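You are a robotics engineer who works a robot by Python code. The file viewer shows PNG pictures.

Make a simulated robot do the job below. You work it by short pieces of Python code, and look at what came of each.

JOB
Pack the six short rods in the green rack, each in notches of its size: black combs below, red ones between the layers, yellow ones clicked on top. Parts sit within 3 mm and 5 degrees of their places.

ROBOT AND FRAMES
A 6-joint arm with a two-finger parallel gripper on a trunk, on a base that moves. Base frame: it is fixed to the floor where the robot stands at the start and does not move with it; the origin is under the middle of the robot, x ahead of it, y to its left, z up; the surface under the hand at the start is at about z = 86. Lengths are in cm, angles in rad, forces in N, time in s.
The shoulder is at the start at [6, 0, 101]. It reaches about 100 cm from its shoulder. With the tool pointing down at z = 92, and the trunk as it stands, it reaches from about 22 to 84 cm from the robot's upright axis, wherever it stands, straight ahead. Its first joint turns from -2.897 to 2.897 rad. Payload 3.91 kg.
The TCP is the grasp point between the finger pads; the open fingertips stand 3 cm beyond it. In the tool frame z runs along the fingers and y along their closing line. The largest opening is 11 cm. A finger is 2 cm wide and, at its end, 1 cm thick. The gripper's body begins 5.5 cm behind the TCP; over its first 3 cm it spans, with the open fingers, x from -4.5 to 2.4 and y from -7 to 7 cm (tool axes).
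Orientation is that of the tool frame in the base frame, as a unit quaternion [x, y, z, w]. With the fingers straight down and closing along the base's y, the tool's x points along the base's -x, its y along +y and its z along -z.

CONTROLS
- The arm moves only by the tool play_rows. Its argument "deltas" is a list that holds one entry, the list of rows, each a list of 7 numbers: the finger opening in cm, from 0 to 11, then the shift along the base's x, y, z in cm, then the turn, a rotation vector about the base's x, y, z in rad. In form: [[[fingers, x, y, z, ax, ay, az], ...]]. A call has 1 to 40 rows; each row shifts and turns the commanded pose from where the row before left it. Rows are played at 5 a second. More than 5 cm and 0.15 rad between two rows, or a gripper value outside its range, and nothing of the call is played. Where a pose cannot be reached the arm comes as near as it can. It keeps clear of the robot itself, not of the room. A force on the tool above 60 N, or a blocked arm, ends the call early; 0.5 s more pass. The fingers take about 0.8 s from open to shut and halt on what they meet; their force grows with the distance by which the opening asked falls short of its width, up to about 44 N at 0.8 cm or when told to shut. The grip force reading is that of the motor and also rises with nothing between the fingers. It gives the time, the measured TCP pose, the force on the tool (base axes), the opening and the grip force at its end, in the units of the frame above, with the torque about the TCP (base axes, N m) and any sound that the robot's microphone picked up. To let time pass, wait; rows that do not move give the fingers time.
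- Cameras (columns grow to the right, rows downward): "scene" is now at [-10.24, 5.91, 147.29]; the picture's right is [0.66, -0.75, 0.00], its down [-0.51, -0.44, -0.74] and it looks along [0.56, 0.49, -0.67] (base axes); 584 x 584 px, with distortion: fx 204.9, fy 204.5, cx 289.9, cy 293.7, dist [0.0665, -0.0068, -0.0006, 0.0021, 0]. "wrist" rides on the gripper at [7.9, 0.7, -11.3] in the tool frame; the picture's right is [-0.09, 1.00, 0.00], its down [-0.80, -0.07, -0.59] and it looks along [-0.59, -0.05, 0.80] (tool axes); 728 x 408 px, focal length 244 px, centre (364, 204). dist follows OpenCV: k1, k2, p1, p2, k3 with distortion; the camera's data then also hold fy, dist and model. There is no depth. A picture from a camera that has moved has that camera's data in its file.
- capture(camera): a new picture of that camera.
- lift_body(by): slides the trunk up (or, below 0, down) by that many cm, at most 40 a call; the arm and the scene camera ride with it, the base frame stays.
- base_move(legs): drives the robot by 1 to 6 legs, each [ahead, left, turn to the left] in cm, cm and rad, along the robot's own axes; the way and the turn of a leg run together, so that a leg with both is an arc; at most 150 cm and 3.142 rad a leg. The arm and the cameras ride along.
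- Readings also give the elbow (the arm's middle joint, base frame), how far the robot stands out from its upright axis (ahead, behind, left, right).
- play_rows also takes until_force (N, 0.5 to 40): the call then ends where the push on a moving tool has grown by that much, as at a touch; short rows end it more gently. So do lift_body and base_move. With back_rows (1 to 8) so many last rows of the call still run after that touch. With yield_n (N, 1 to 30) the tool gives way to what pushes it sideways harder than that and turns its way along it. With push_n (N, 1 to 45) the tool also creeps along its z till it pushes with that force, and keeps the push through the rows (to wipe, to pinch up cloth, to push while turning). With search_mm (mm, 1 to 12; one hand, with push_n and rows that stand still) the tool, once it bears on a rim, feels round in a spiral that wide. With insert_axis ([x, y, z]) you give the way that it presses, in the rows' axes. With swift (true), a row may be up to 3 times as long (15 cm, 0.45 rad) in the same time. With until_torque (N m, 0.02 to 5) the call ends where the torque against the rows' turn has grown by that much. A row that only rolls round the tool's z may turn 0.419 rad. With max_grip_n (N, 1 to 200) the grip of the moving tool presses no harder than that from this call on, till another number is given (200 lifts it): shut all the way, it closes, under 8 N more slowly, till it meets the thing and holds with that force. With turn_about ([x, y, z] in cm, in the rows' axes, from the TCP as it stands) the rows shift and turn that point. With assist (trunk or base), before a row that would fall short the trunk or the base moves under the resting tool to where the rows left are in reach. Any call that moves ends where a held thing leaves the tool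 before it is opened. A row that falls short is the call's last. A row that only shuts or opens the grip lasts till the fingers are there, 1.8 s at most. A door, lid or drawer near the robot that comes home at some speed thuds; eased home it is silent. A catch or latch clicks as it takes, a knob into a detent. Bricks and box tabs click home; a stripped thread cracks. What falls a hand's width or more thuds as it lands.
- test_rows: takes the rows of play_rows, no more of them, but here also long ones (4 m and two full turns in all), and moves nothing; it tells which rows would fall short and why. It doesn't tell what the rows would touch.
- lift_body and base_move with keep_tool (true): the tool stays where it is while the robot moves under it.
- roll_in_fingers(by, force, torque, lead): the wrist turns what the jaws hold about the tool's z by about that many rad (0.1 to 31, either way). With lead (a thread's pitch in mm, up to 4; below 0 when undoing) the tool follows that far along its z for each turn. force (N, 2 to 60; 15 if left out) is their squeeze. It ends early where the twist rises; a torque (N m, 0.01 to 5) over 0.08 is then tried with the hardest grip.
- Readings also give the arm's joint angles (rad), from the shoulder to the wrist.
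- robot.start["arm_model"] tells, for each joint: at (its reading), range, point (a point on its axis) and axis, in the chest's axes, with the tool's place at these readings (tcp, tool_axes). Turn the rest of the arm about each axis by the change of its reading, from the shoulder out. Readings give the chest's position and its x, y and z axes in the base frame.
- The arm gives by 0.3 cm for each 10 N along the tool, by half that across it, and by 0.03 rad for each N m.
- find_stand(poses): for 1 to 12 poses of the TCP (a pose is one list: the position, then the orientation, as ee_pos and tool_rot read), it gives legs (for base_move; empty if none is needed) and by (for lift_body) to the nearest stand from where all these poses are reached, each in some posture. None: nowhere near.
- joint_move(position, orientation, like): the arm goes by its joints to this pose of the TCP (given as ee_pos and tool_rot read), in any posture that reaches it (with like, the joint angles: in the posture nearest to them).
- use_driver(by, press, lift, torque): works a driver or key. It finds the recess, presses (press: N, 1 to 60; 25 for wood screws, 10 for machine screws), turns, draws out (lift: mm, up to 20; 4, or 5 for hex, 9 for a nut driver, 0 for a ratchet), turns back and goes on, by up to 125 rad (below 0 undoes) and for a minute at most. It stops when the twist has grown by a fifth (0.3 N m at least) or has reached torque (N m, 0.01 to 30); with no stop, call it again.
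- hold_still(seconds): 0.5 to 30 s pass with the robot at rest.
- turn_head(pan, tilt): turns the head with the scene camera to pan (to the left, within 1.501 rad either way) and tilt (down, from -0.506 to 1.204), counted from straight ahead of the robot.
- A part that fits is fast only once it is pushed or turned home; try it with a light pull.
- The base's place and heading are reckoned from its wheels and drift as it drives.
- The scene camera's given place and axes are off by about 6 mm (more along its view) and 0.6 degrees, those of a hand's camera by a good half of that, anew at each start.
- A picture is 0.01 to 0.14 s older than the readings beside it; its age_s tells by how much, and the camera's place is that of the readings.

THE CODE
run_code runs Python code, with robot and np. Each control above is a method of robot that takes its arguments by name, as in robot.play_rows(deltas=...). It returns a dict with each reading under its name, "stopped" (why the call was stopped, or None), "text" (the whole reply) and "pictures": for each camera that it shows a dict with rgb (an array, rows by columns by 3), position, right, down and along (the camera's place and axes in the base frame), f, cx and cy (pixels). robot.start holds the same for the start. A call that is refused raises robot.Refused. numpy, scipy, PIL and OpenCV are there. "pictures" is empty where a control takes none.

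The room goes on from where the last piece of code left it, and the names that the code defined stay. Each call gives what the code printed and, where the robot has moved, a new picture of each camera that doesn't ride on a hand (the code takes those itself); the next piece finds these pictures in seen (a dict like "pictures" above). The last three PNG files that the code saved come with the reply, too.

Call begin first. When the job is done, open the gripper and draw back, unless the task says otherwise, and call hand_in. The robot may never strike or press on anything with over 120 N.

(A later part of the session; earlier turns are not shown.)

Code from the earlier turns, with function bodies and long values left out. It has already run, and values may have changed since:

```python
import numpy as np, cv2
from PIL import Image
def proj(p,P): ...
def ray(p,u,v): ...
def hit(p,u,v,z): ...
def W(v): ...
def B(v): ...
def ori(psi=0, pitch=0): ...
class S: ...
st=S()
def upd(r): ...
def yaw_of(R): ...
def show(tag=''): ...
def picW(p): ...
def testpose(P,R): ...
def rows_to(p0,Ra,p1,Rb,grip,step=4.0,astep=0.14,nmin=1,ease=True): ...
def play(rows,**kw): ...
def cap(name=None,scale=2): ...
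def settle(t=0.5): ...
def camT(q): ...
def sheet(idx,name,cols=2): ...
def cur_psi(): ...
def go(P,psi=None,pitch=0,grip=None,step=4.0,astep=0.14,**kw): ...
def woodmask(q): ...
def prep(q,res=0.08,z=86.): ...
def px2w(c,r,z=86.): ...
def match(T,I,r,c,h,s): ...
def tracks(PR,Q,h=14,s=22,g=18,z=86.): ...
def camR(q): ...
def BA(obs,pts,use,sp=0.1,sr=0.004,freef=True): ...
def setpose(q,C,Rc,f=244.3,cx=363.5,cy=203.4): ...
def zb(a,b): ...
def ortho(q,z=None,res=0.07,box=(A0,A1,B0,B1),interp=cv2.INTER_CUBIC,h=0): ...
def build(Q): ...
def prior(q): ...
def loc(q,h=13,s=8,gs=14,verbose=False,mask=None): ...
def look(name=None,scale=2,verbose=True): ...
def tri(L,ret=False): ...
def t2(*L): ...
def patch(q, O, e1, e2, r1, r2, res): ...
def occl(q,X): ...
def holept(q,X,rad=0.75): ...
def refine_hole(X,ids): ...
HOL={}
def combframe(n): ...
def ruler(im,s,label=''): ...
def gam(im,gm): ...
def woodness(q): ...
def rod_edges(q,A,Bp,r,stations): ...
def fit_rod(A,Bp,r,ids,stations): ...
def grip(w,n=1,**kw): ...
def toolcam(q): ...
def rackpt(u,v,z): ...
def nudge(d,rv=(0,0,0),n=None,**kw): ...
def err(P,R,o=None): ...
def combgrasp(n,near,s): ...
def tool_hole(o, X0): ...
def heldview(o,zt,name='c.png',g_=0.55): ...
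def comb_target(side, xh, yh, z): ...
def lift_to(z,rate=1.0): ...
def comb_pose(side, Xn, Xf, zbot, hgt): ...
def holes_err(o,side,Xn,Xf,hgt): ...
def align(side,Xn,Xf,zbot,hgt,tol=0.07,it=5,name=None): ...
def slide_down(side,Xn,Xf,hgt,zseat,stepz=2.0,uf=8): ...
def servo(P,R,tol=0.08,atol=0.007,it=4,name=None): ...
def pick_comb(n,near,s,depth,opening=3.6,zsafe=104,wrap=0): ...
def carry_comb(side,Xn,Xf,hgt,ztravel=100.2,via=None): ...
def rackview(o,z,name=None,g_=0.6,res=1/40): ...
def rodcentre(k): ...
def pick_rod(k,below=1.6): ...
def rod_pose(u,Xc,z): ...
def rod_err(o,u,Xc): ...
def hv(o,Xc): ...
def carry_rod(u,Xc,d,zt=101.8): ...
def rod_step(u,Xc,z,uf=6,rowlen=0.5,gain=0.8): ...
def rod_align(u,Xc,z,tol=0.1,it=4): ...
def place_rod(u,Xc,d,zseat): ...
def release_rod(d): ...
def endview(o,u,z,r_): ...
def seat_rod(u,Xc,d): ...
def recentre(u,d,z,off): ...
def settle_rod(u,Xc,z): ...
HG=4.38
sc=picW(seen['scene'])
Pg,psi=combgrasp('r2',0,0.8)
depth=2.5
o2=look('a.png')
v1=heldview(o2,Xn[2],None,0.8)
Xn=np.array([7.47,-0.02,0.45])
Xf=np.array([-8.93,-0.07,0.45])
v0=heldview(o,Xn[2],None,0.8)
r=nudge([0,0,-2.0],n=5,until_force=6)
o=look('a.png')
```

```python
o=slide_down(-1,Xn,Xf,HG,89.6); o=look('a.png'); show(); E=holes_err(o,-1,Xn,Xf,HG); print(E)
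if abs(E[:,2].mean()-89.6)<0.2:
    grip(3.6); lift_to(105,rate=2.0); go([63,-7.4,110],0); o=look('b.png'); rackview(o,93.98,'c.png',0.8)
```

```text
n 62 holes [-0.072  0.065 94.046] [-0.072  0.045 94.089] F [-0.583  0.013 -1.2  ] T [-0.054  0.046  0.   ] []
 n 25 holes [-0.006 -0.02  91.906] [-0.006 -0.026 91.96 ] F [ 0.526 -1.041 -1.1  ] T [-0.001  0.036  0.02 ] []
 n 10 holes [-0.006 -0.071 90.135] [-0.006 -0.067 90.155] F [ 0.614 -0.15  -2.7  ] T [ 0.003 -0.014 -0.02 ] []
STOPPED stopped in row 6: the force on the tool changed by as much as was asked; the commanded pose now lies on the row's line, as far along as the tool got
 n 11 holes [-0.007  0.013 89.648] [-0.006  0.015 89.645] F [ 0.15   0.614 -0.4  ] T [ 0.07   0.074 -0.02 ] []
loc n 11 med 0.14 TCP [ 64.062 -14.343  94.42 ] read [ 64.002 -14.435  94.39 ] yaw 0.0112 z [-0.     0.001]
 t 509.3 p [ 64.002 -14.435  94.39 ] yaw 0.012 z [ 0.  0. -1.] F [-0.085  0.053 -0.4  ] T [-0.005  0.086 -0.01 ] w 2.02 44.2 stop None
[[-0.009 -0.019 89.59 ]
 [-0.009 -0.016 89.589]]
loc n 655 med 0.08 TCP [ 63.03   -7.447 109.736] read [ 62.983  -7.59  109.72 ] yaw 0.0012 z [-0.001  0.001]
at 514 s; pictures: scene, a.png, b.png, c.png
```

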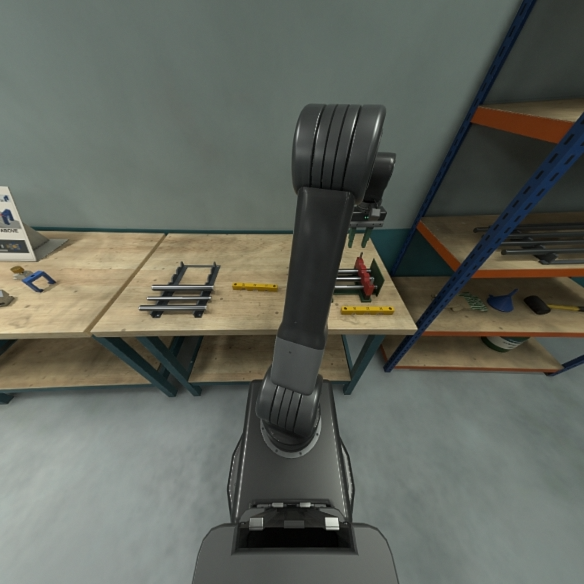

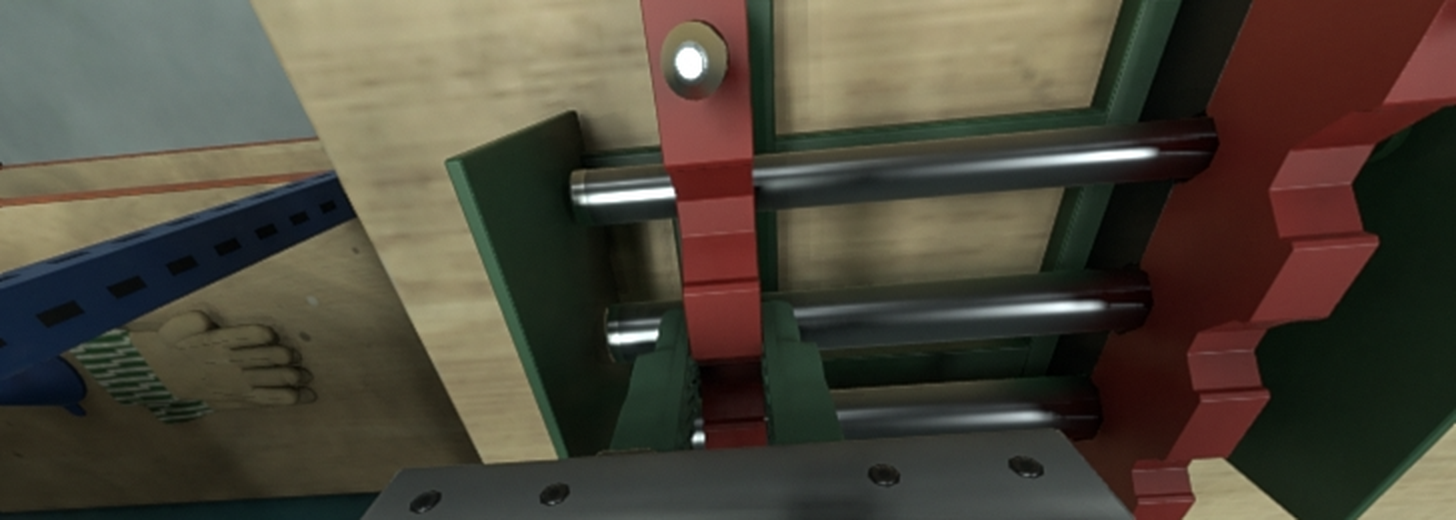

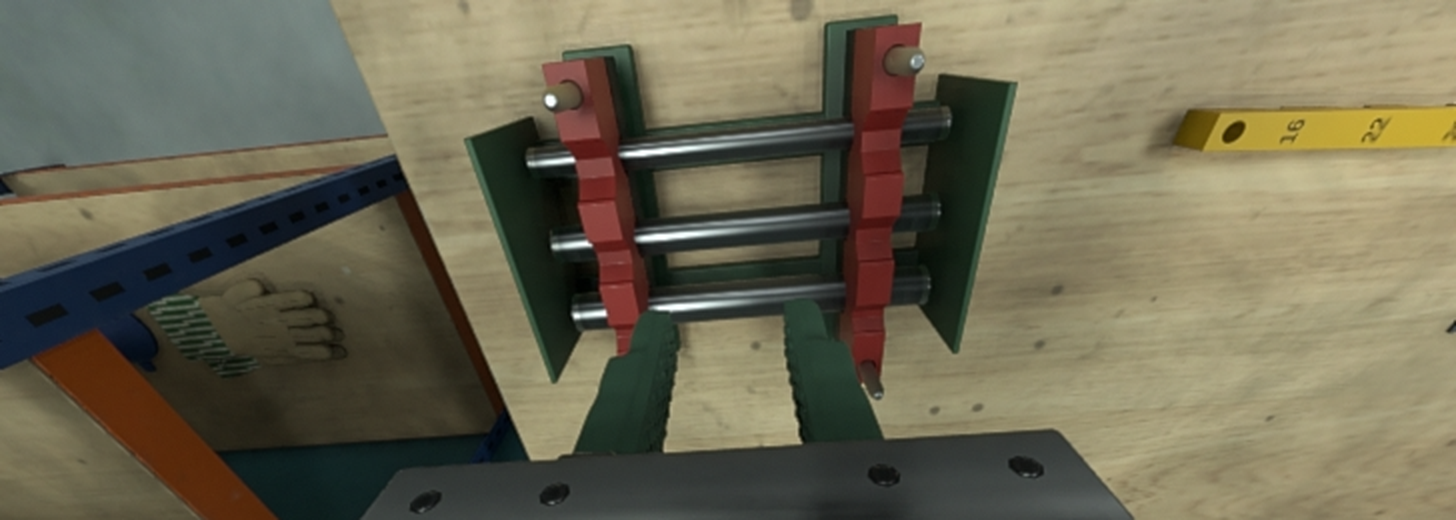

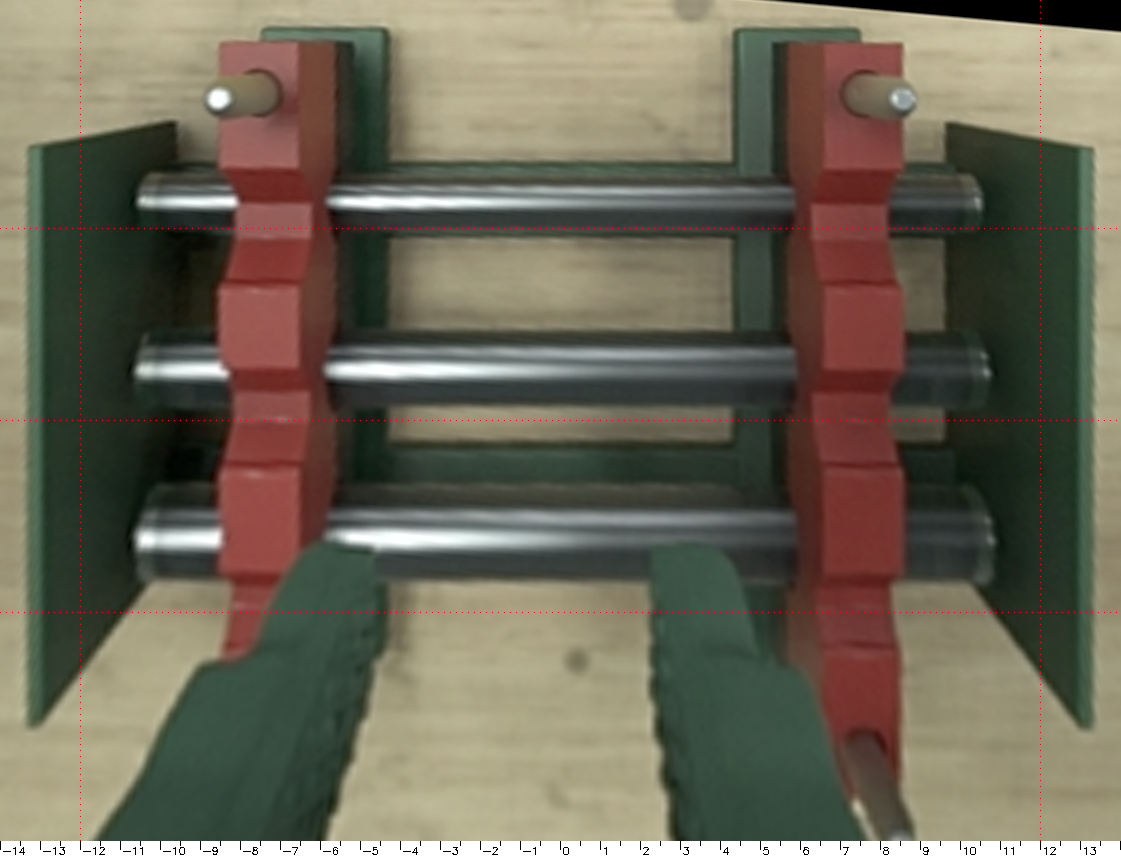

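```python
go([62,20,106],np.pi/2)
oPick,Xc,im=pick_rod(2)
assert 2.4<st.r['grip_width']<2.7
carry_rod(-4.8,Xc,2.6)
```

```text
servo n 123 d [-0.213  0.07  -0.269] rv [ 2.765  5.638 -2.756] F [ 0.677 -0.426  0.5  ]
 servo n 126 d [ 0.183  0.001 -0.073] rv [ 3.177  5.813 -2.659] F [-0.028  1.081 -0.4  ]
 servo n 103 d [-0.024  0.031  0.018] rv [-3.879 -4.694 -2.611] F [0.138 0.031 1.   ]
 servo n 37 d [-0.074 -0.028 -0.013] rv [-4.038 -4.587 -2.25 ] F [ 0.276  0.063 -0.5  ]
loc n 37 med 0.11 TCP [60.282 58.951 90.263] read [60.286 58.893 90.25 ] yaw 1.5782 z [-0.007  0.002]
gripped t 529.1 p [60.286 58.893 90.25 ] yaw 1.578 z [-0.007  0.001 -1.   ] F [-3.72   0.097 -0.3  ] T [-0.009  0.041 -0.04 ] w 2.55 44.1 stop None
rod centre in tool [ 0.027 -0.034  1.41 ]
 t 531.2 p [60.363 58.809 90.62 ] yaw 1.576 z [-0.005  0.002 -1.   ] F [  0.285  -0.298 -10.2  ] T [0.047 0.018 0.03 ] w 2.55 44.2 stop None
loc n 45 med 0.15 TCP [60.38  58.91  90.712] read [60.363 58.809 90.61 ] yaw 1.5786 z [-0.006  0.002]
 t 533.7 p [60.371 58.804 92.05 ] yaw 1.578 z [-0.004  0.003 -1.   ] F [ -0.031   0.138 -10.   ] T [ 0.003 -0.014  0.02 ] w 2.55 44.0 stop None
loc n 65 med 0.14 TCP [60.361 58.9   92.2  ] read [60.371 58.804 92.05 ] yaw 1.5788 z [-0.006  0.002]
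 t 535.6 p [60.279 58.921 95.23 ] yaw 1.578 z [-0.004  0.003 -1.   ] F [  0.244   0.201 -10.7  ] T [ 0.023 -0.038  0.01 ] w 2.55 44.3 stop None
loc n 328 med 0.10 TCP [ 60.315  59.053 103.191] read [ 60.22   59.053 103.18 ] yaw 1.5787 z [-0.006  0.003]
loc n 379 med 0.07 TCP [ 60.315  -6.983 103.365] read [ 60.232  -6.909 103.42 ] yaw 1.5794 z [ 0.001 -0.002]
 t 546.8 p [ 60.232  -6.909 103.42 ] yaw 1.581 z [ 0.002 -0.003 -1.   ] F [  0.724   0.962 -10.   ] T [ 0.017 -0.011  0.02 ] w 2.55 43.8 stop None
[[  0.416  -0.147 101.975]
 [  0.402  -0.147 101.936]]
at 547 s; pictures: scene, a.png, c.png
```

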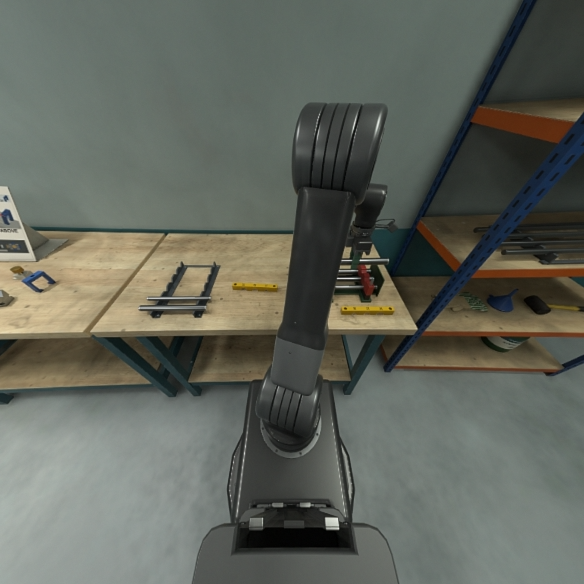

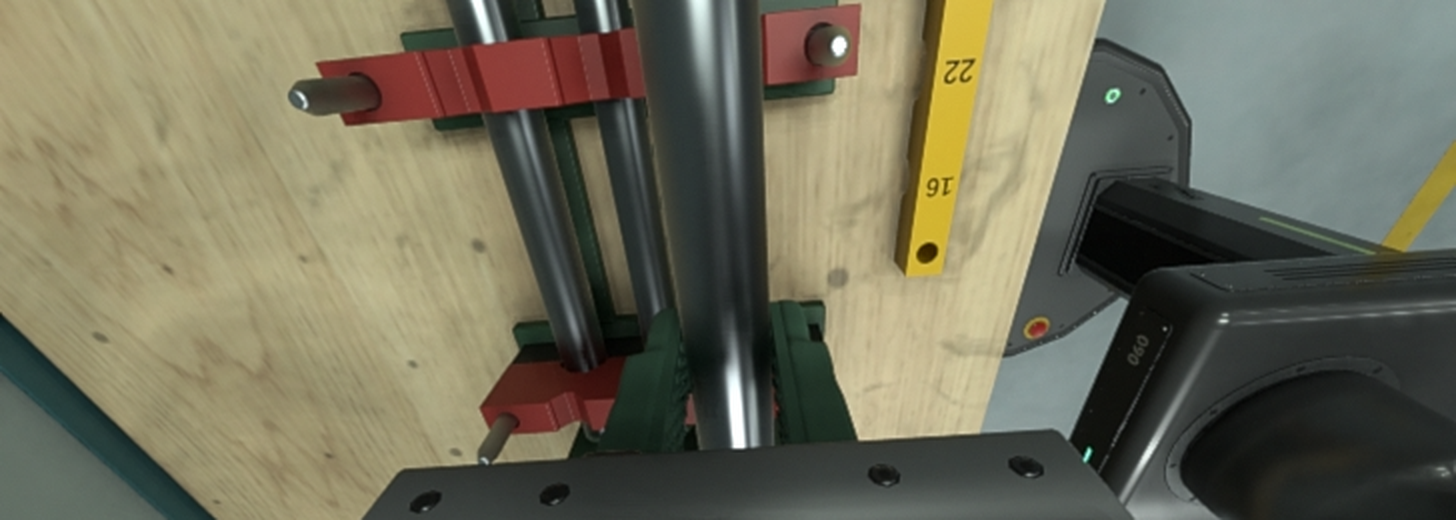

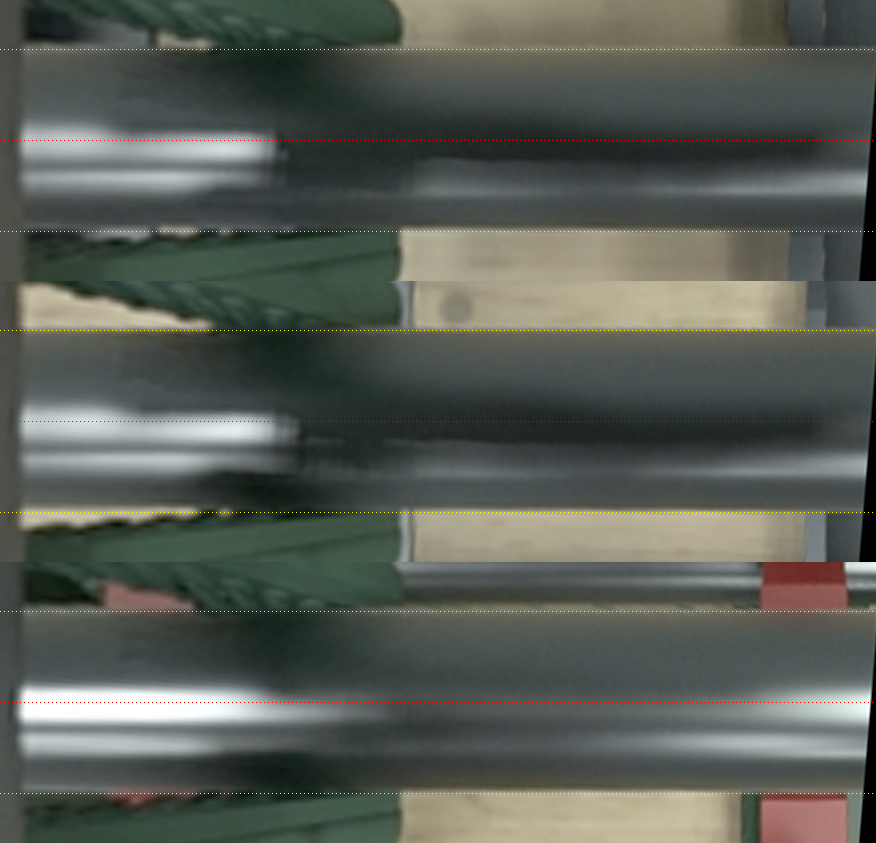

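```python
def settle_rod(u,Xc,z):
    for k in range(12):
        E=rod_err(st.o,u,Xc)
        if st.F[2]>-1.5: break
        nudge([0,-0.3*E[0,1] if E[:,2].mean()>z+0.08 else 0,-0.11]); o=look(verbose=False); E=rod_err(o,u,Xc); print(' load',E[0],E[1],st.F)
    return E
def place2(u,Xc,d,z):
    rod_align(u,Xc,95.1+d/2+0.7)
    rod_align(u,Xc,z+1.1,tol=0.1)
    rod_align(u,Xc,z+0.3,tol=0.07,it=4)
    E=settle_rod(u,Xc,z); look('a.png')
    ok=abs(E[:,2].mean()-z)<0.15 and abs(E[0,1])<0.14
    print('ok',ok)
    if ok: release_rod(d); look('b.png')
    return ok
ok=place2(-4.8,Xc,2.6,93.98)
```

```text
n 250 ends [-0.052  0.065 96.845] [-0.065  0.065 96.801] F [-0.583  0.013 -9.9  ] T [ 0.017 -0.011 -0.01 ]
 n 202 ends [ 0.104  0.074 95.066] [ 0.09   0.074 95.022] F [-0.138 -0.031 -9.7  ] T [-0.022  0.002 -0.01 ]
 n 196 ends [ 0.106 -0.01  95.077] [ 0.094 -0.01  95.026] F [-0.677  0.426 -9.2  ] T [ 0.019  0.012 -0.05 ]
 n 204 ends [-0.04   0.019 95.248] [-0.053  0.019 95.197] F [ 0.129  0.392 -9.5  ] T [ 0.008 -0.005 -0.01 ]
 n 176 ends [-0.009 -0.118 94.321] [-0.022 -0.118 94.276] F [ -0.351  -0.37  -10.8  ] T [ 0.003 -0.014  0.02 ]
 n 182 ends [-0.    -0.002 94.232] [-0.015 -0.002 94.187] F [ -1.316  -0.589 -10.2  ] T [-0.02   0.024  0.01 ]
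 load [ 0.001  0.019 94.145] [-0.013  0.019 94.094] [ -0.157   0.69  -10.2  ]
 load [ 0.003 -0.066 94.01 ] [ 0.017 -0.066 93.992] [ 0.32   0.508 -9.6  ]
 load [ 0.027 -0.042 93.943] [ 0.028 -0.042 93.988] [ 0.138  0.031 -7.4  ]
 load [-0.002 -0.035 93.943] [ 0.011 -0.035 93.984] [ 3.836 -0.289 -3.9  ]
 load [ 0.002 -0.033 93.942] [ 0.013 -0.034 93.983] [ 0.304 -1.019 -0.8  ]
loc n 177 med 0.13 TCP [59.91  -6.879 95.371] read [59.791 -6.915 95.45 ] yaw 1.5783 z [0.002 0.002]
ok True
released t 562.7 p [59.803 -6.934 95.46 ] yaw 1.578 z [-0.001  0.002 -1.   ] F [ 0.646 -0.288 -0.6  ] T [-0.005 -0.008  0.02 ] w 3.44 0.2 stop None
loc n 169 med 0.12 TCP [59.915 -6.892 95.39 ] read [59.795 -6.929 95.46 ] yaw 1.5786 z [-0.001  0.002]
loc n 361 med 0.08 TCP [ 59.871  -6.839 102.895] read [ 59.838  -6.803 102.89 ] yaw 1.5787 z [-0.001  0.002]
at 567 s; pictures: scene, a.png, b.png
```

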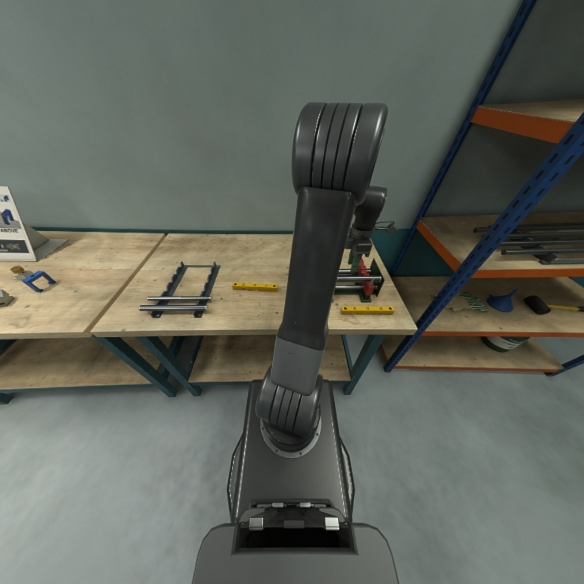

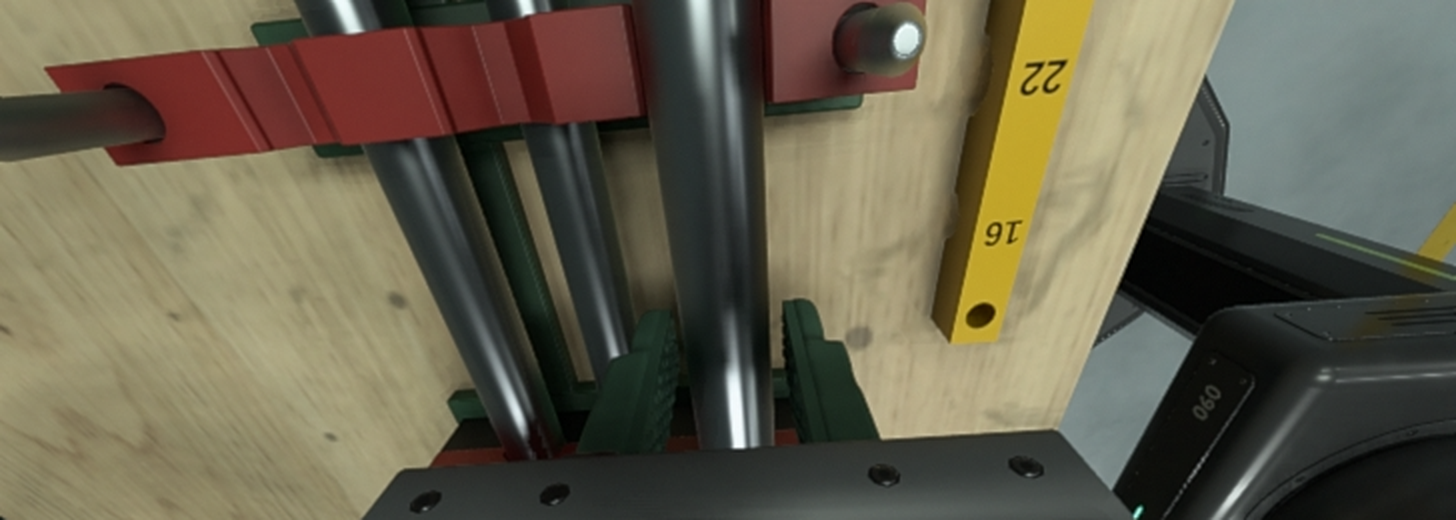

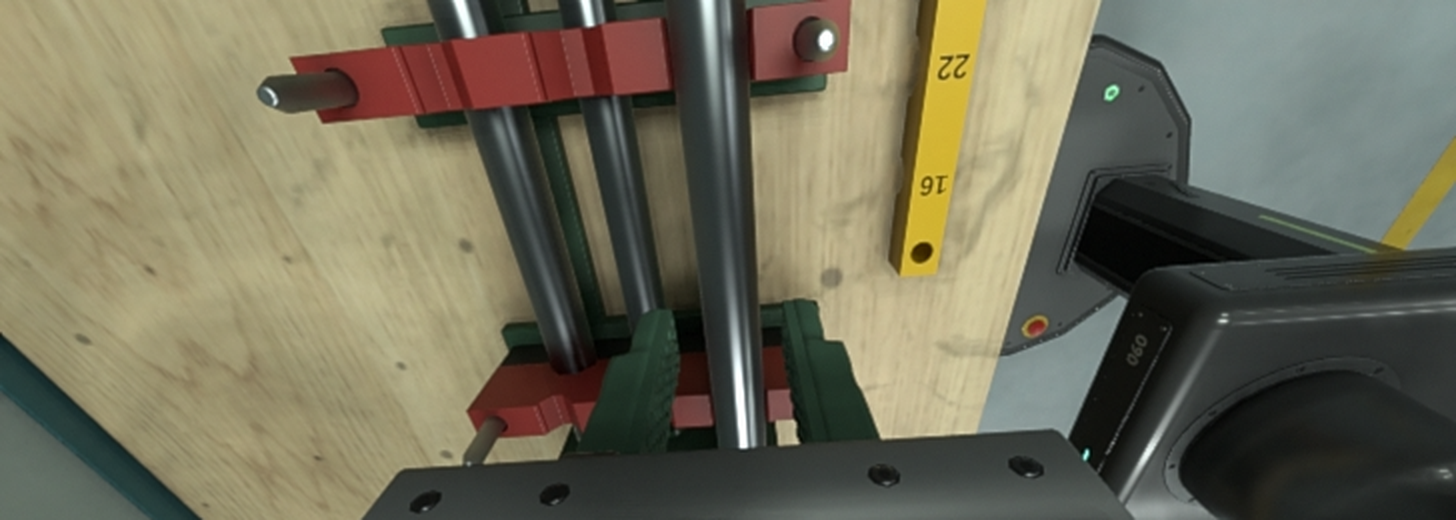

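```python
oPick,Xc,im=pick_rod(0)
assert 2.0<st.r['grip_width']<2.3
carry_rod(0,Xc,2.2)
```

```text
servo n 23 d [ 0.109 -0.128 -0.351] rv [ 0.467 -0.377 -2.519] F [ 0.467  0.179 -0.8  ]
 servo n 22 d [ 0.032 -0.033 -0.097] rv [ 1.455 -1.288 -2.655] F [-0.414 -0.094 -0.8  ]
 servo n 11 d [ 0.083 -0.063 -0.148] rv [ 0.96  -0.519 -1.314] F [-0.276 -0.063  0.4  ]
 servo n 9 d [-0.031  0.084  0.044] rv [-1.296 -1.84  -1.73 ] F [ 0.116 -0.191  0.4  ]
loc n 11 med 0.33 TCP [49.88  58.802 90.001] read [49.829 58.671 89.9  ] yaw 1.5702 z [ 0.004 -0.001]
gripped t 579.6 p [49.829 58.671 89.9  ] yaw 1.569 z [ 0.004  0.    -1.   ] F [ 1.423  0.758 -0.3  ] T [ 0.025 -0.016 -0.05 ] w 2.14 43.6 stop None
rod centre in tool [-0.069 -0.012  1.39 ]
 t 581.9 p [49.893 58.773 90.55 ] yaw 1.569 z [ 0.004  0.    -1.   ] F [-0.73   0.342 -6.2  ] T [-0.038 -0.023  0.01 ] w 2.14 44.3 stop None
loc n 15 med 0.31 TCP [49.901 58.962 90.697] read [49.893 58.773 90.54 ] yaw 1.5708 z [ 0.005 -0.003]
 t 584.2 p [49.717 58.813 91.91 ] yaw 1.569 z [ 0.004  0.    -1.   ] F [ 0.075  0.307 -7.6  ] T [ 0.017 -0.011 -0.01 ] w 2.14 43.8 stop None
loc n 18 med 0.21 TCP [49.862 58.89  91.965] read [49.717 58.813 91.91 ] yaw 1.5717 z [ 0.003 -0.003]
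 t 586.2 p [49.759 59.011 94.95 ] yaw 1.569 z [ 0.004  0.    -1.   ] F [-0.805  0.035 -6.9  ] T [-0.009  0.041 -0.01 ] w 2.14 44.5 stop None
loc n 227 med 0.11 TCP [ 49.948  59.066 103.23 ] read [ 50.019  59.142 103.11 ] yaw 1.5716 z [ 0.004 -0.001]
loc n 395 med 0.08 TCP [ 64.525  -6.897 103.165] read [ 64.432  -6.883 103.07 ] yaw 1.5895 z [0.    0.002]
 t 597.9 p [ 64.432  -6.883 103.07 ] yaw 1.590 z [-0.001  0.002 -1.   ] F [-0.436 -0.317 -7.1  ] T [-0.019 -0.012 -0.01 ] w 2.14 43.4 stop None
[[ -0.076   0.008 101.746]
 [ -0.332   0.006 101.804]]
at 598 s; pictures: scene, a.png, c.png
```

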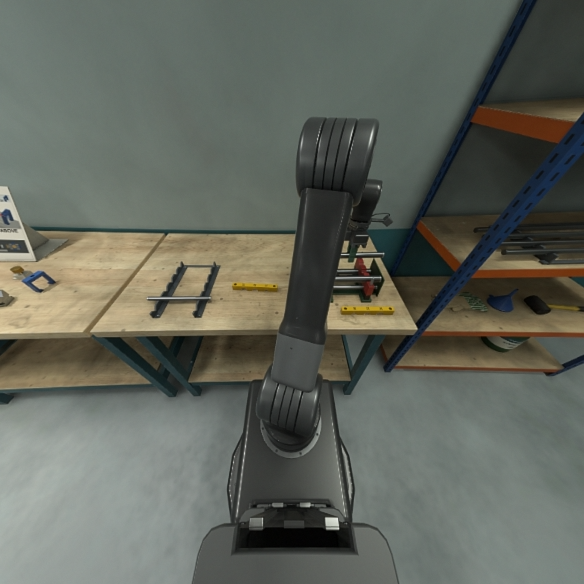

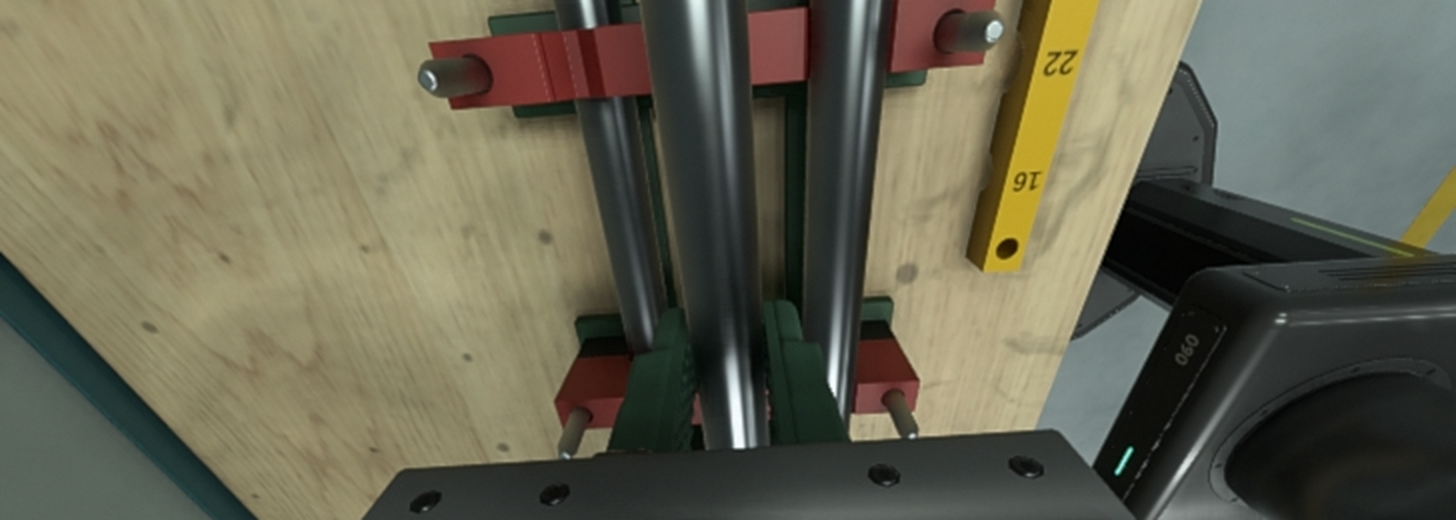

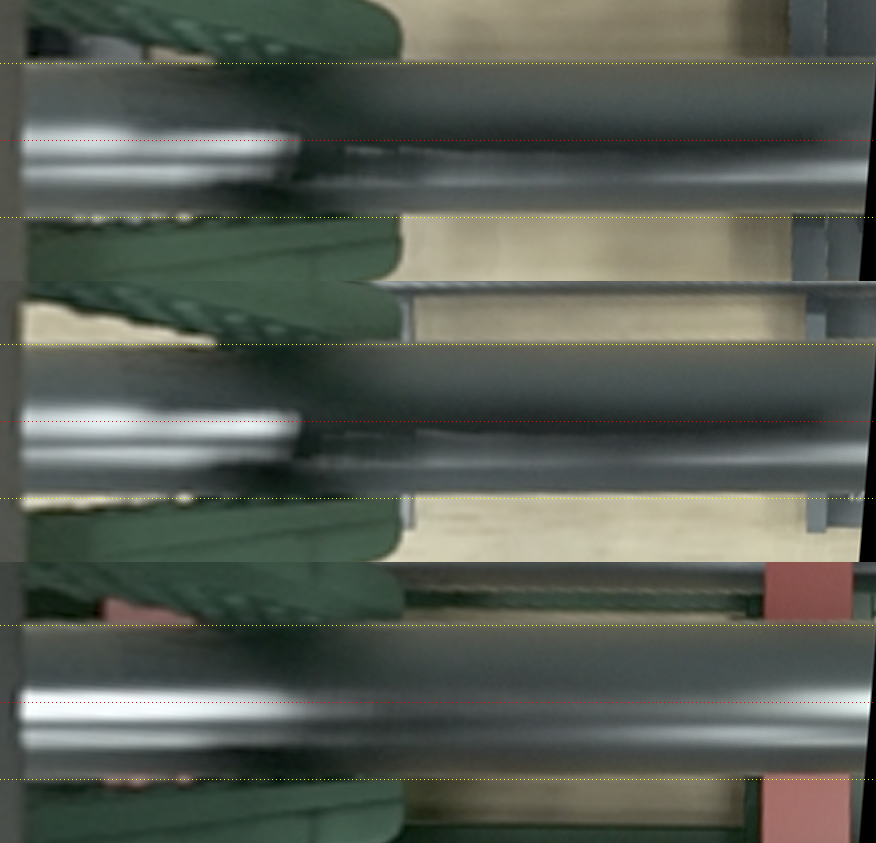

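```python
ok=place2(0,Xc,2.2,93.98)
if ok:
    oPick,Xc,im=pick_rod(1)
    assert 1.4<st.r['grip_width']<1.7
    carry_rod(4.8,Xc,1.6)
```

```text
n 276 ends [ 0.174 -0.023 96.991] [ 0.117 -0.024 97.067] F [ 0.868 -0.31  -7.2  ] T [ 0.041  0.009 -0.02 ]
 n 272 ends [-0.024 -0.004 96.886] [-0.079 -0.004 96.959] F [-0.655  0.649 -7.4  ] T [ 0.008 -0.005 -0.02 ]
 n 224 ends [ 0.096 -0.025 94.976] [ 0.038 -0.025 95.045] F [ 0.614 -0.15  -7.5  ] T [ 0.003 -0.014 -0.02 ]
 n 200 ends [-0.046  0.031 94.302] [-0.106  0.03  94.372] F [ 0.266  0.423 -7.5  ] T [-0.008  0.005 -0.02 ]
 n 200 ends [ 0.021 -0.045 94.18 ] [-0.036 -0.045 94.248] F [-0.508  0.32  -7.1  ] T [-0.005 -0.008 -0.01 ]
 load [ 0.023 -0.023 94.071] [-0.036 -0.023 94.136] [-0.213 -0.338 -7.2  ]
 load [ 0.01   0.002 94.076] [ 0.086  0.002 94.047] [-0.351 -0.37  -6.4  ]
 load [-0.02   0.017 94.045] [ 0.054  0.017 94.001] [-0.567  1.539 -4.5  ]
 load [-0.02   0.022 94.033] [ 0.044  0.022 93.989] [-4.203 -1.608 -1.1  ]
loc n 195 med 0.10 TCP [64.746 -6.872 95.398] read [64.734 -6.873 95.36 ] yaw 1.5763 z [-0.004 -0.002]
ok True
released t 612.2 p [64.754 -6.861 95.36 ] yaw 1.576 z [-0.003 -0.002 -1.   ] F [1.072 0.389 0.5  ] T [-0.019 -0.012 -0.03 ] w 3.15 0.2 stop None
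loc n 195 med 0.12 TCP [64.755 -6.863 95.399] read [64.745 -6.856 95.36 ] yaw 1.5760 z [-0.004 -0.   ]
loc n 391 med 0.08 TCP [ 64.751  -6.859 103.022] read [ 64.664  -6.947 103.02 ] yaw 1.5760 z [-0.004 -0.   ]
 servo n 54 d [-0.058  0.306  0.147] rv [1.344 1.221 0.257] F [-0.658 -0.295 -0.7  ]
 servo n 62 d [-0.143  0.01  -0.074] rv [1.451 1.183 0.034] F [-0.392  0.129  0.7  ]
 servo n 55 d [-0.023 -0.054  0.04 ] rv [0.89  1.315 0.153] F [0.226 0.921 0.4  ]
 servo n 19 d [-0.212  0.005  0.008] rv [ 1.489  0.692 -0.275] F [0.777 1.047 0.8  ]
 servo n 19 d [ 0.01  -0.081 -0.019] rv [1.754 1.195 0.173] F [-0.317  0.436 -0.1  ]
loc n 19 med 0.14 TCP [55.088 58.972 89.62 ] read [54.986 59.016 89.55 ] yaw 1.5763 z [ 0.001 -0.003]
gripped t 629.6 p [54.986 59.016 89.55 ] yaw 1.576 z [ 0.001 -0.002 -1.   ] F [1.855 0.131 0.7  ] T [-0.058  0.001  0.05 ] w 1.49 44.4 stop None
rod centre in tool [ 0.069 -0.006  1.425]
 t 631.9 p [54.951 58.885 90.38 ] yaw 1.576 z [ 0.001 -0.002 -1.   ] F [ 0.423 -0.266 -4.4  ] T [ 0.017 -0.011 -0.01 ] w 1.49 44.5 stop None
loc n 22 med 0.11 TCP [55.029 58.98  90.406] read [54.951 58.885 90.39 ] yaw 1.5767 z [-0.001 -0.003]
 t 634.2 p [54.919 58.798 91.49 ] yaw 1.576 z [ 0.001 -0.002 -1.   ] F [ 0.285 -0.298 -3.2  ] T [ 0.008 -0.005  0.02 ] w 1.49 43.8 stop None
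loc n 30 med 0.12 TCP [54.972 58.937 91.591] read [54.925 58.807 91.49 ] yaw 1.5764 z [-0.    -0.002]
 t 636.5 p [54.964 58.888 95.08 ] yaw 1.576 z [ 0.001 -0.002 -1.   ] F [-0.009  0.36  -3.   ] T [ 0.001 -0.036  0.01 ] w 1.49 43.2 stop None
loc n 302 med 0.09 TCP [ 55.17   58.94  103.161] read [ 55.14   58.754 103.21 ] yaw 1.5761 z [ 0.    -0.001]
loc n 386 med 0.08 TCP [ 69.542  -6.254 102.999] read [ 69.484  -6.33  103.13 ] yaw 1.5758 z [0. 0.]
 t 648.1 p [ 69.484  -6.33  103.13 ] yaw 1.576 z [ 0.002  0.001 -1.   ] F [ 0.37  -0.351 -3.7  ] T [-0.025  0.016  0.01 ] w 1.49 44.0 stop None
[[ -0.024   0.469 101.572]
 [  0.048   0.469 101.577]]
at 648 s; pictures: scene, b.png, a.png, c.png
```

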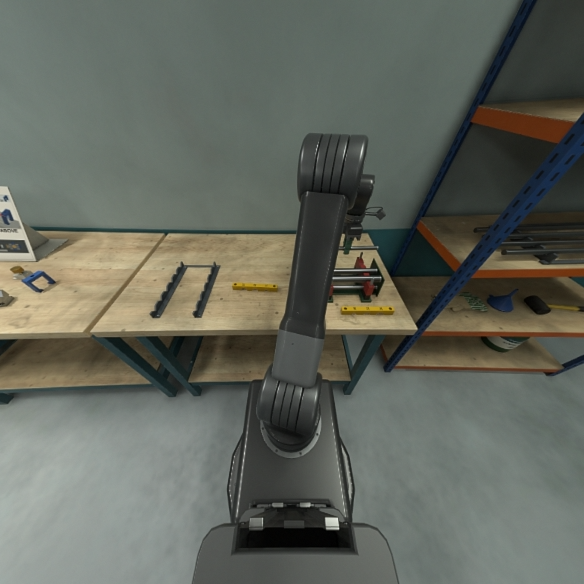

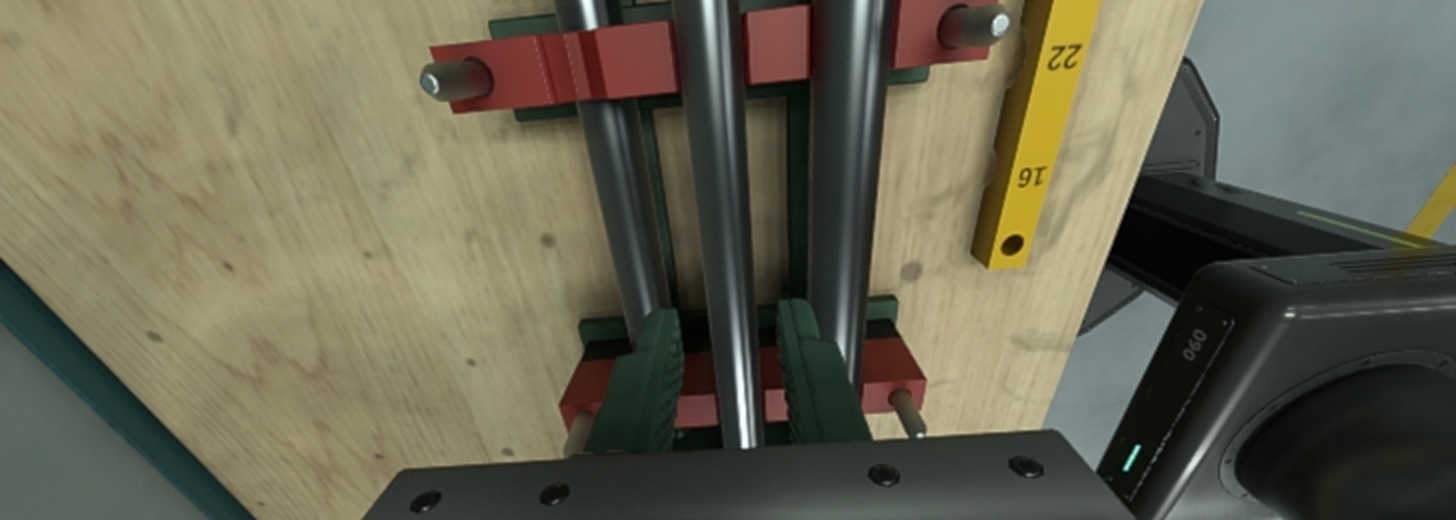

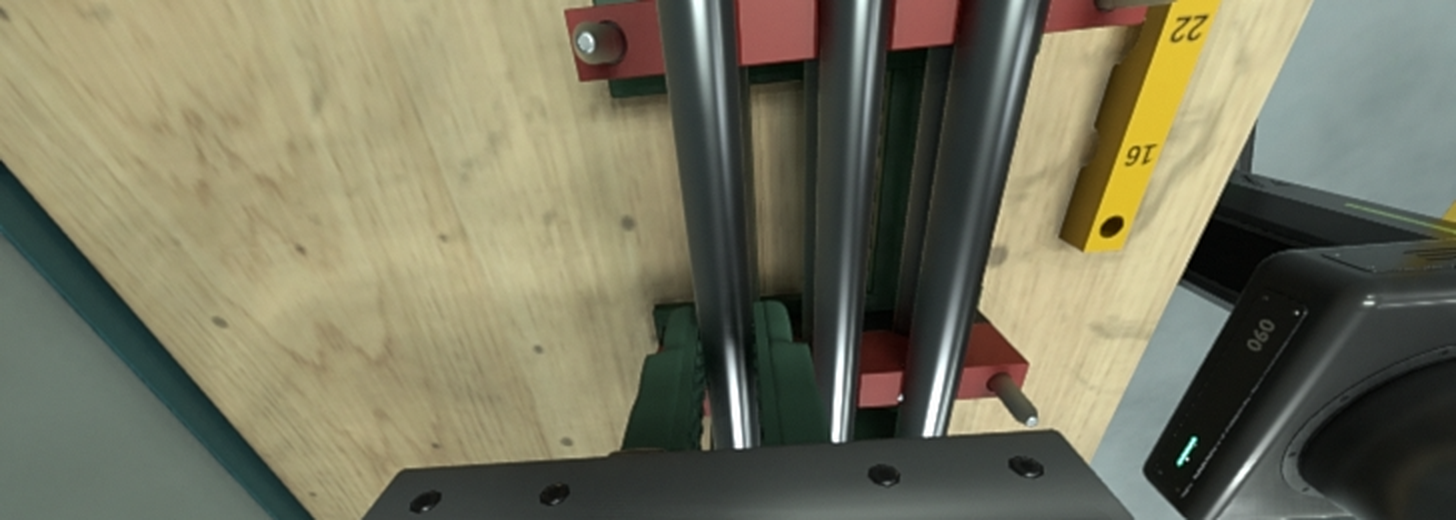

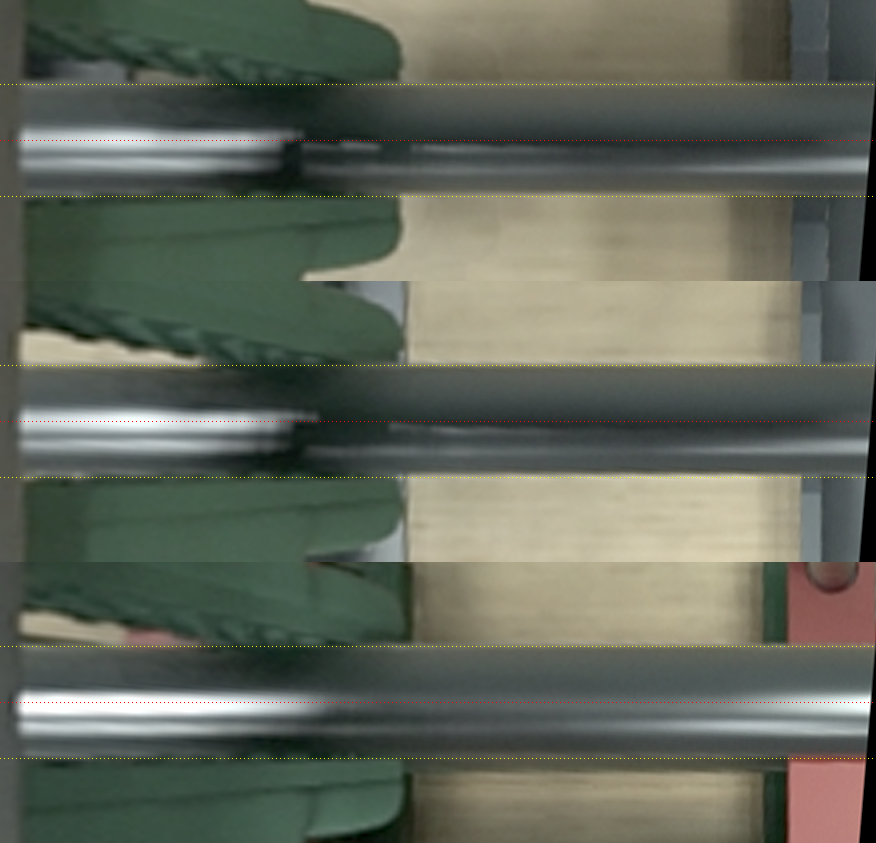

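```python
ok=place2(4.8,Xc,1.6,93.98)
if ok:
    go([66,-7.4,111],0); o=look('a.png')
    Image.fromarray(np.vstack([endview(o,u,93.98,r_) for u,r_ in((-4.8,1.3),(0,1.1),(4.8,0.8))])).save('b.png')
```

```text
n 288 ends [ 0.     0.232 96.655] [ 0.07   0.232 96.656] F [ 0.351  0.37  -3.8  ] T [ 0.02  -0.024 -0.01 ]
 n 284 ends [-0.058  0.021 96.626] [ 0.013  0.021 96.632] F [-0.614  0.15  -4.3  ] T [-0.045  0.004  0.01 ]
 n 240 ends [-0.112 -0.097 95.091] [-0.043 -0.097 95.097] F [ 0.273 -0.881 -4.4  ] T [-0.012  0.019 -0.02 ]
 n 240 ends [-0.112 -0.097 95.101] [-0.042 -0.097 95.102] F [-0.881 -0.273 -4.7  ] T [ 0.017 -0.011 -0.01 ]
 n 244 ends [-0.013  0.027 95.089] [ 0.058  0.027 95.093] F [ 0.   0.  -3.9] T [-0.008  0.005  0.01 ]
 n 222 ends [-0.021  0.092 94.348] [ 0.047  0.092 94.352] F [ 0.107  0.169 -3.3  ] T [ 0.005  0.008 -0.03 ]
 n 220 ends [-0.029  0.02  94.24 ] [ 0.043  0.02  94.24 ] F [ 0.307 -0.075 -4.   ] T [ 0.003 -0.014 -0.03 ]
 load [-0.031  0.059 94.076] [ 0.038  0.059 94.078] [-0.182 -0.476 -3.3  ]
 load [-0.028 -0.01  94.016] [ 0.028 -0.01  94.   ] [-1.611  0.069 -2.3  ]
 load [-0.029  0.002 94.022] [-0.002  0.002 93.975] [ 2.576  0.15  -0.9  ]
loc n 207 med 0.10 TCP [69.513 -6.715 95.423] read [69.462 -6.872 95.25 ] yaw 1.5776 z [ 0.003 -0.002]
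ok True
released t 662.2 p [69.374 -6.805 95.36 ] yaw 1.578 z [ 0.003 -0.001 -1.   ] F [-0.414 -0.094  0.6  ] T [ 0.004 -0.05   0.01 ] w 2.52 0.1 stop None
loc n 205 med 0.11 TCP [69.409 -6.687 95.332] read [69.383 -6.81  95.36 ] yaw 1.5777 z [ 0.002 -0.001]
loc n 371 med 0.08 TCP [ 69.47   -6.848 103.116] read [ 69.322  -6.925 103.11 ] yaw 1.5777 z [ 0.002 -0.001]
loc n 718 med 0.08 TCP [ 66.215  -7.236 111.131] read [ 66.152  -7.399 111.18 ] yaw 0.0022 z [-0.002  0.003]
at 670 s; pictures: scene, a.png, b.png
```

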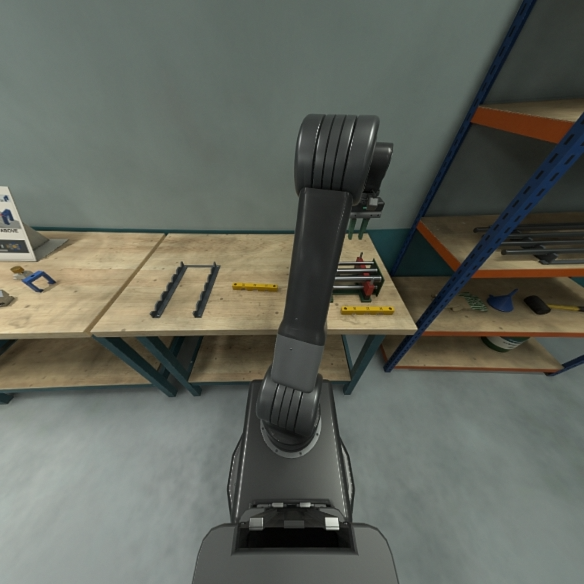

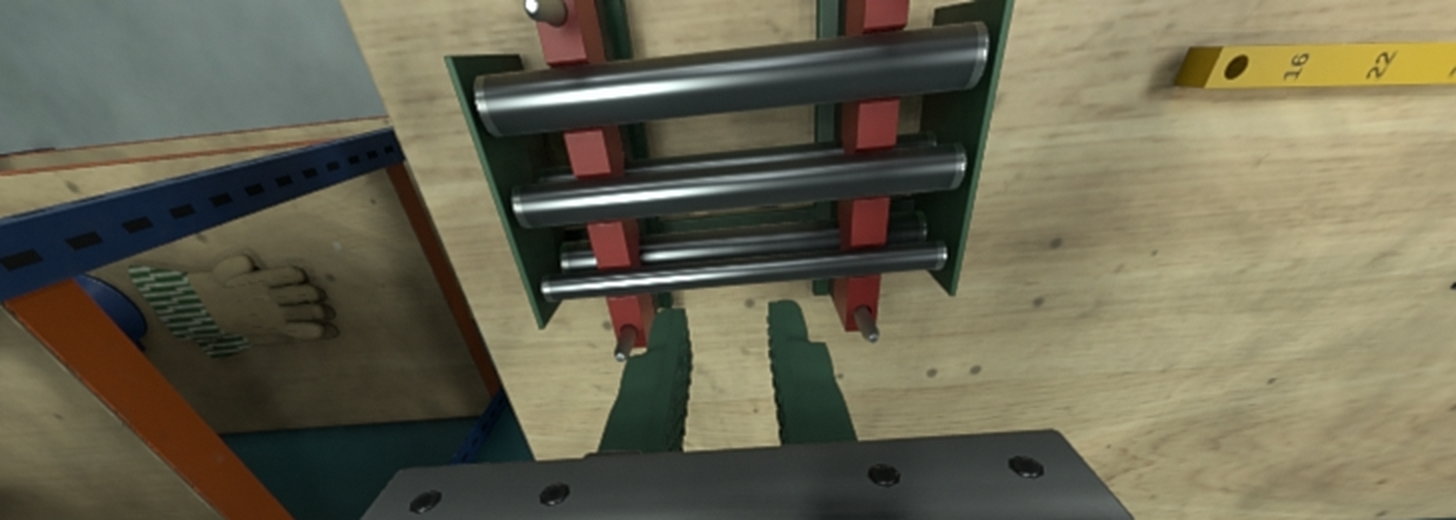

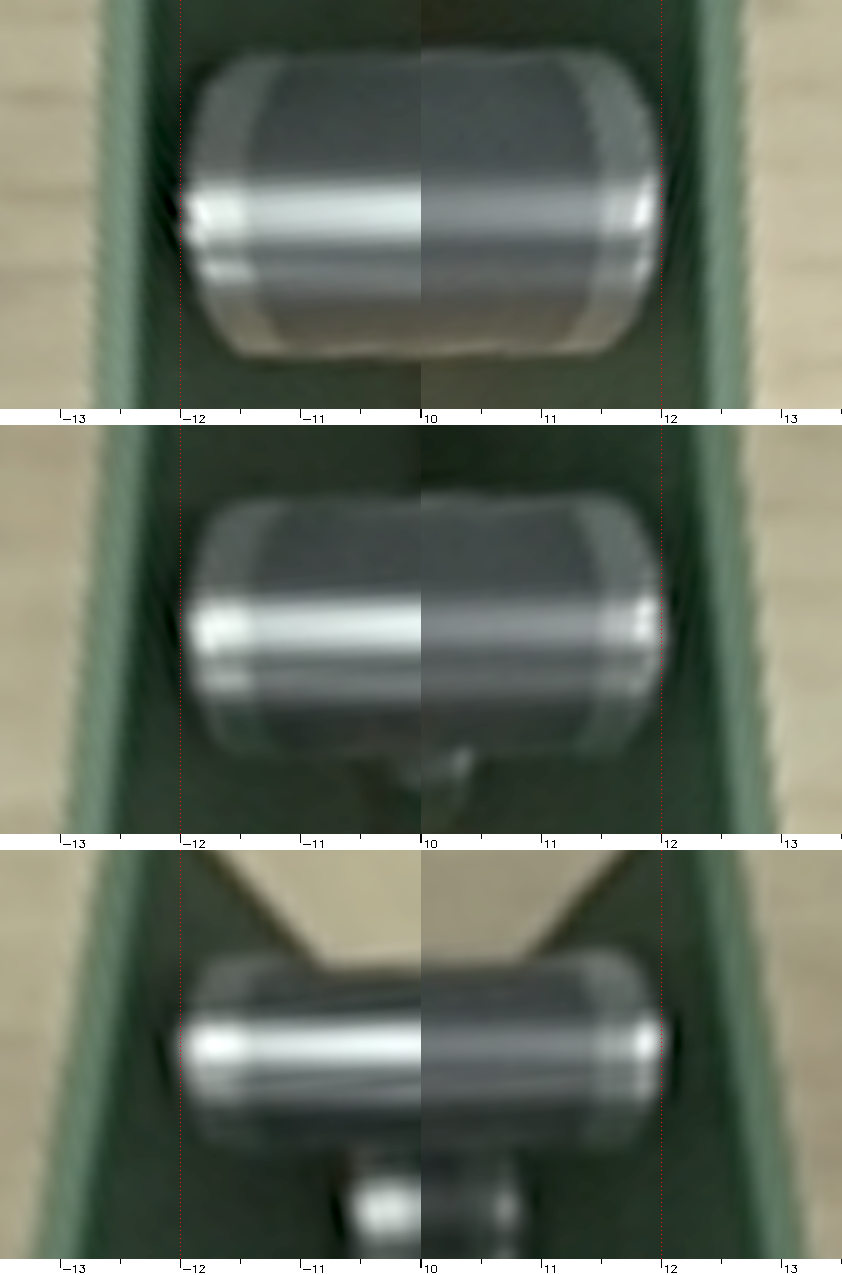

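```python
oPick,Xn,Xf=pick_comb('y1',1,0.5,1.95,zsafe=106)
v0=heldview(st.o,Xn[2],None,1.0)
nudge([0,0,1.5],n=1); nudge([0,0,-1.5],n=1); settle(1.0); show(); o=look('a.png')
Image.fromarray(np.vstack([heldview(oPick,Xn[2],None,1.0),v0,heldview(o,Xn[2],None,1.0)])).save('c.png')
```

```text
servo n 349 d [ 0.048 -0.148 -0.135] rv [-1.936 -0.536 -3.007] F [ 0.881  0.273 -0.3  ]
 servo n 350 d [-0.06  -0.107 -0.056] rv [-1.496 -1.43   5.828] F [-1.113  0.11  -0.2  ]
 servo n 347 d [-0.064  0.029 -0.073] rv [-0.638 -2.684 -2.993] F [ 0.116 -0.191  0.1  ]
 servo n 246 d [-0.198  0.087  0.089] rv [-0.532 -2.763 -3.148] F [-0.285  0.298 -0.6  ]
 servo n 246 d [-0.097  0.03   0.071] rv [-1.121 -2.531 -3.056] F [-0.15  -0.614 -0.4  ]
 servo n 244 d [ 0.097 -0.032 -0.045] rv [-0.056 -3.809  5.69 ] F [-0.116  0.191  0.   ]
 servo n 248 d [ 0.022  0.033 -0.06 ] rv [0.747 0.278 0.037] F [ 0.502  0.984 -1.3  ]
loc n 250 med 0.13 TCP [62.386 31.188 89.424] read [62.288 30.96  89.43 ] yaw -1.6344 z [-0.001 -0.002]
gripped t 683.8 p [62.288 30.96  89.43 ] yaw -1.635 z [-0.001 -0.003 -1.   ] F [-0.32  -0.508  0.2  ] T [ 0.006 -0.028 -0.01 ] w 1.98 43.9 stop None
holes in tool [7.731 0.019 1.005] [-8.671  0.019  1.051]
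 t 685.4 p [62.229 31.091 90.98 ] yaw -1.635 z [-0.001 -0.003 -1.   ] F [-0.129 -0.392 -0.9  ] T [ 0.001 -0.036  0.   ] w 1.98 44.0 stop None
loc n 304 med 0.10 TCP [62.316 31.208 91.059] read [62.212 31.102 91.   ] yaw -1.6345 z [-0.001 -0.002]
 t 688.2 p [62.355 31.047 90.92 ] yaw -1.635 z [-0.001 -0.003 -1.   ] F [-0.129 -0.392 -0.7  ] T [0.028 0.006 0.03 ] w 1.98 44.2 stop None
loc n 302 med 0.11 TCP [62.414 31.282 91.008] read [62.347 31.053 90.92 ] yaw -1.6343 z [-0.001 -0.002]
at 689 s; pictures: scene, a.png, c.png
```

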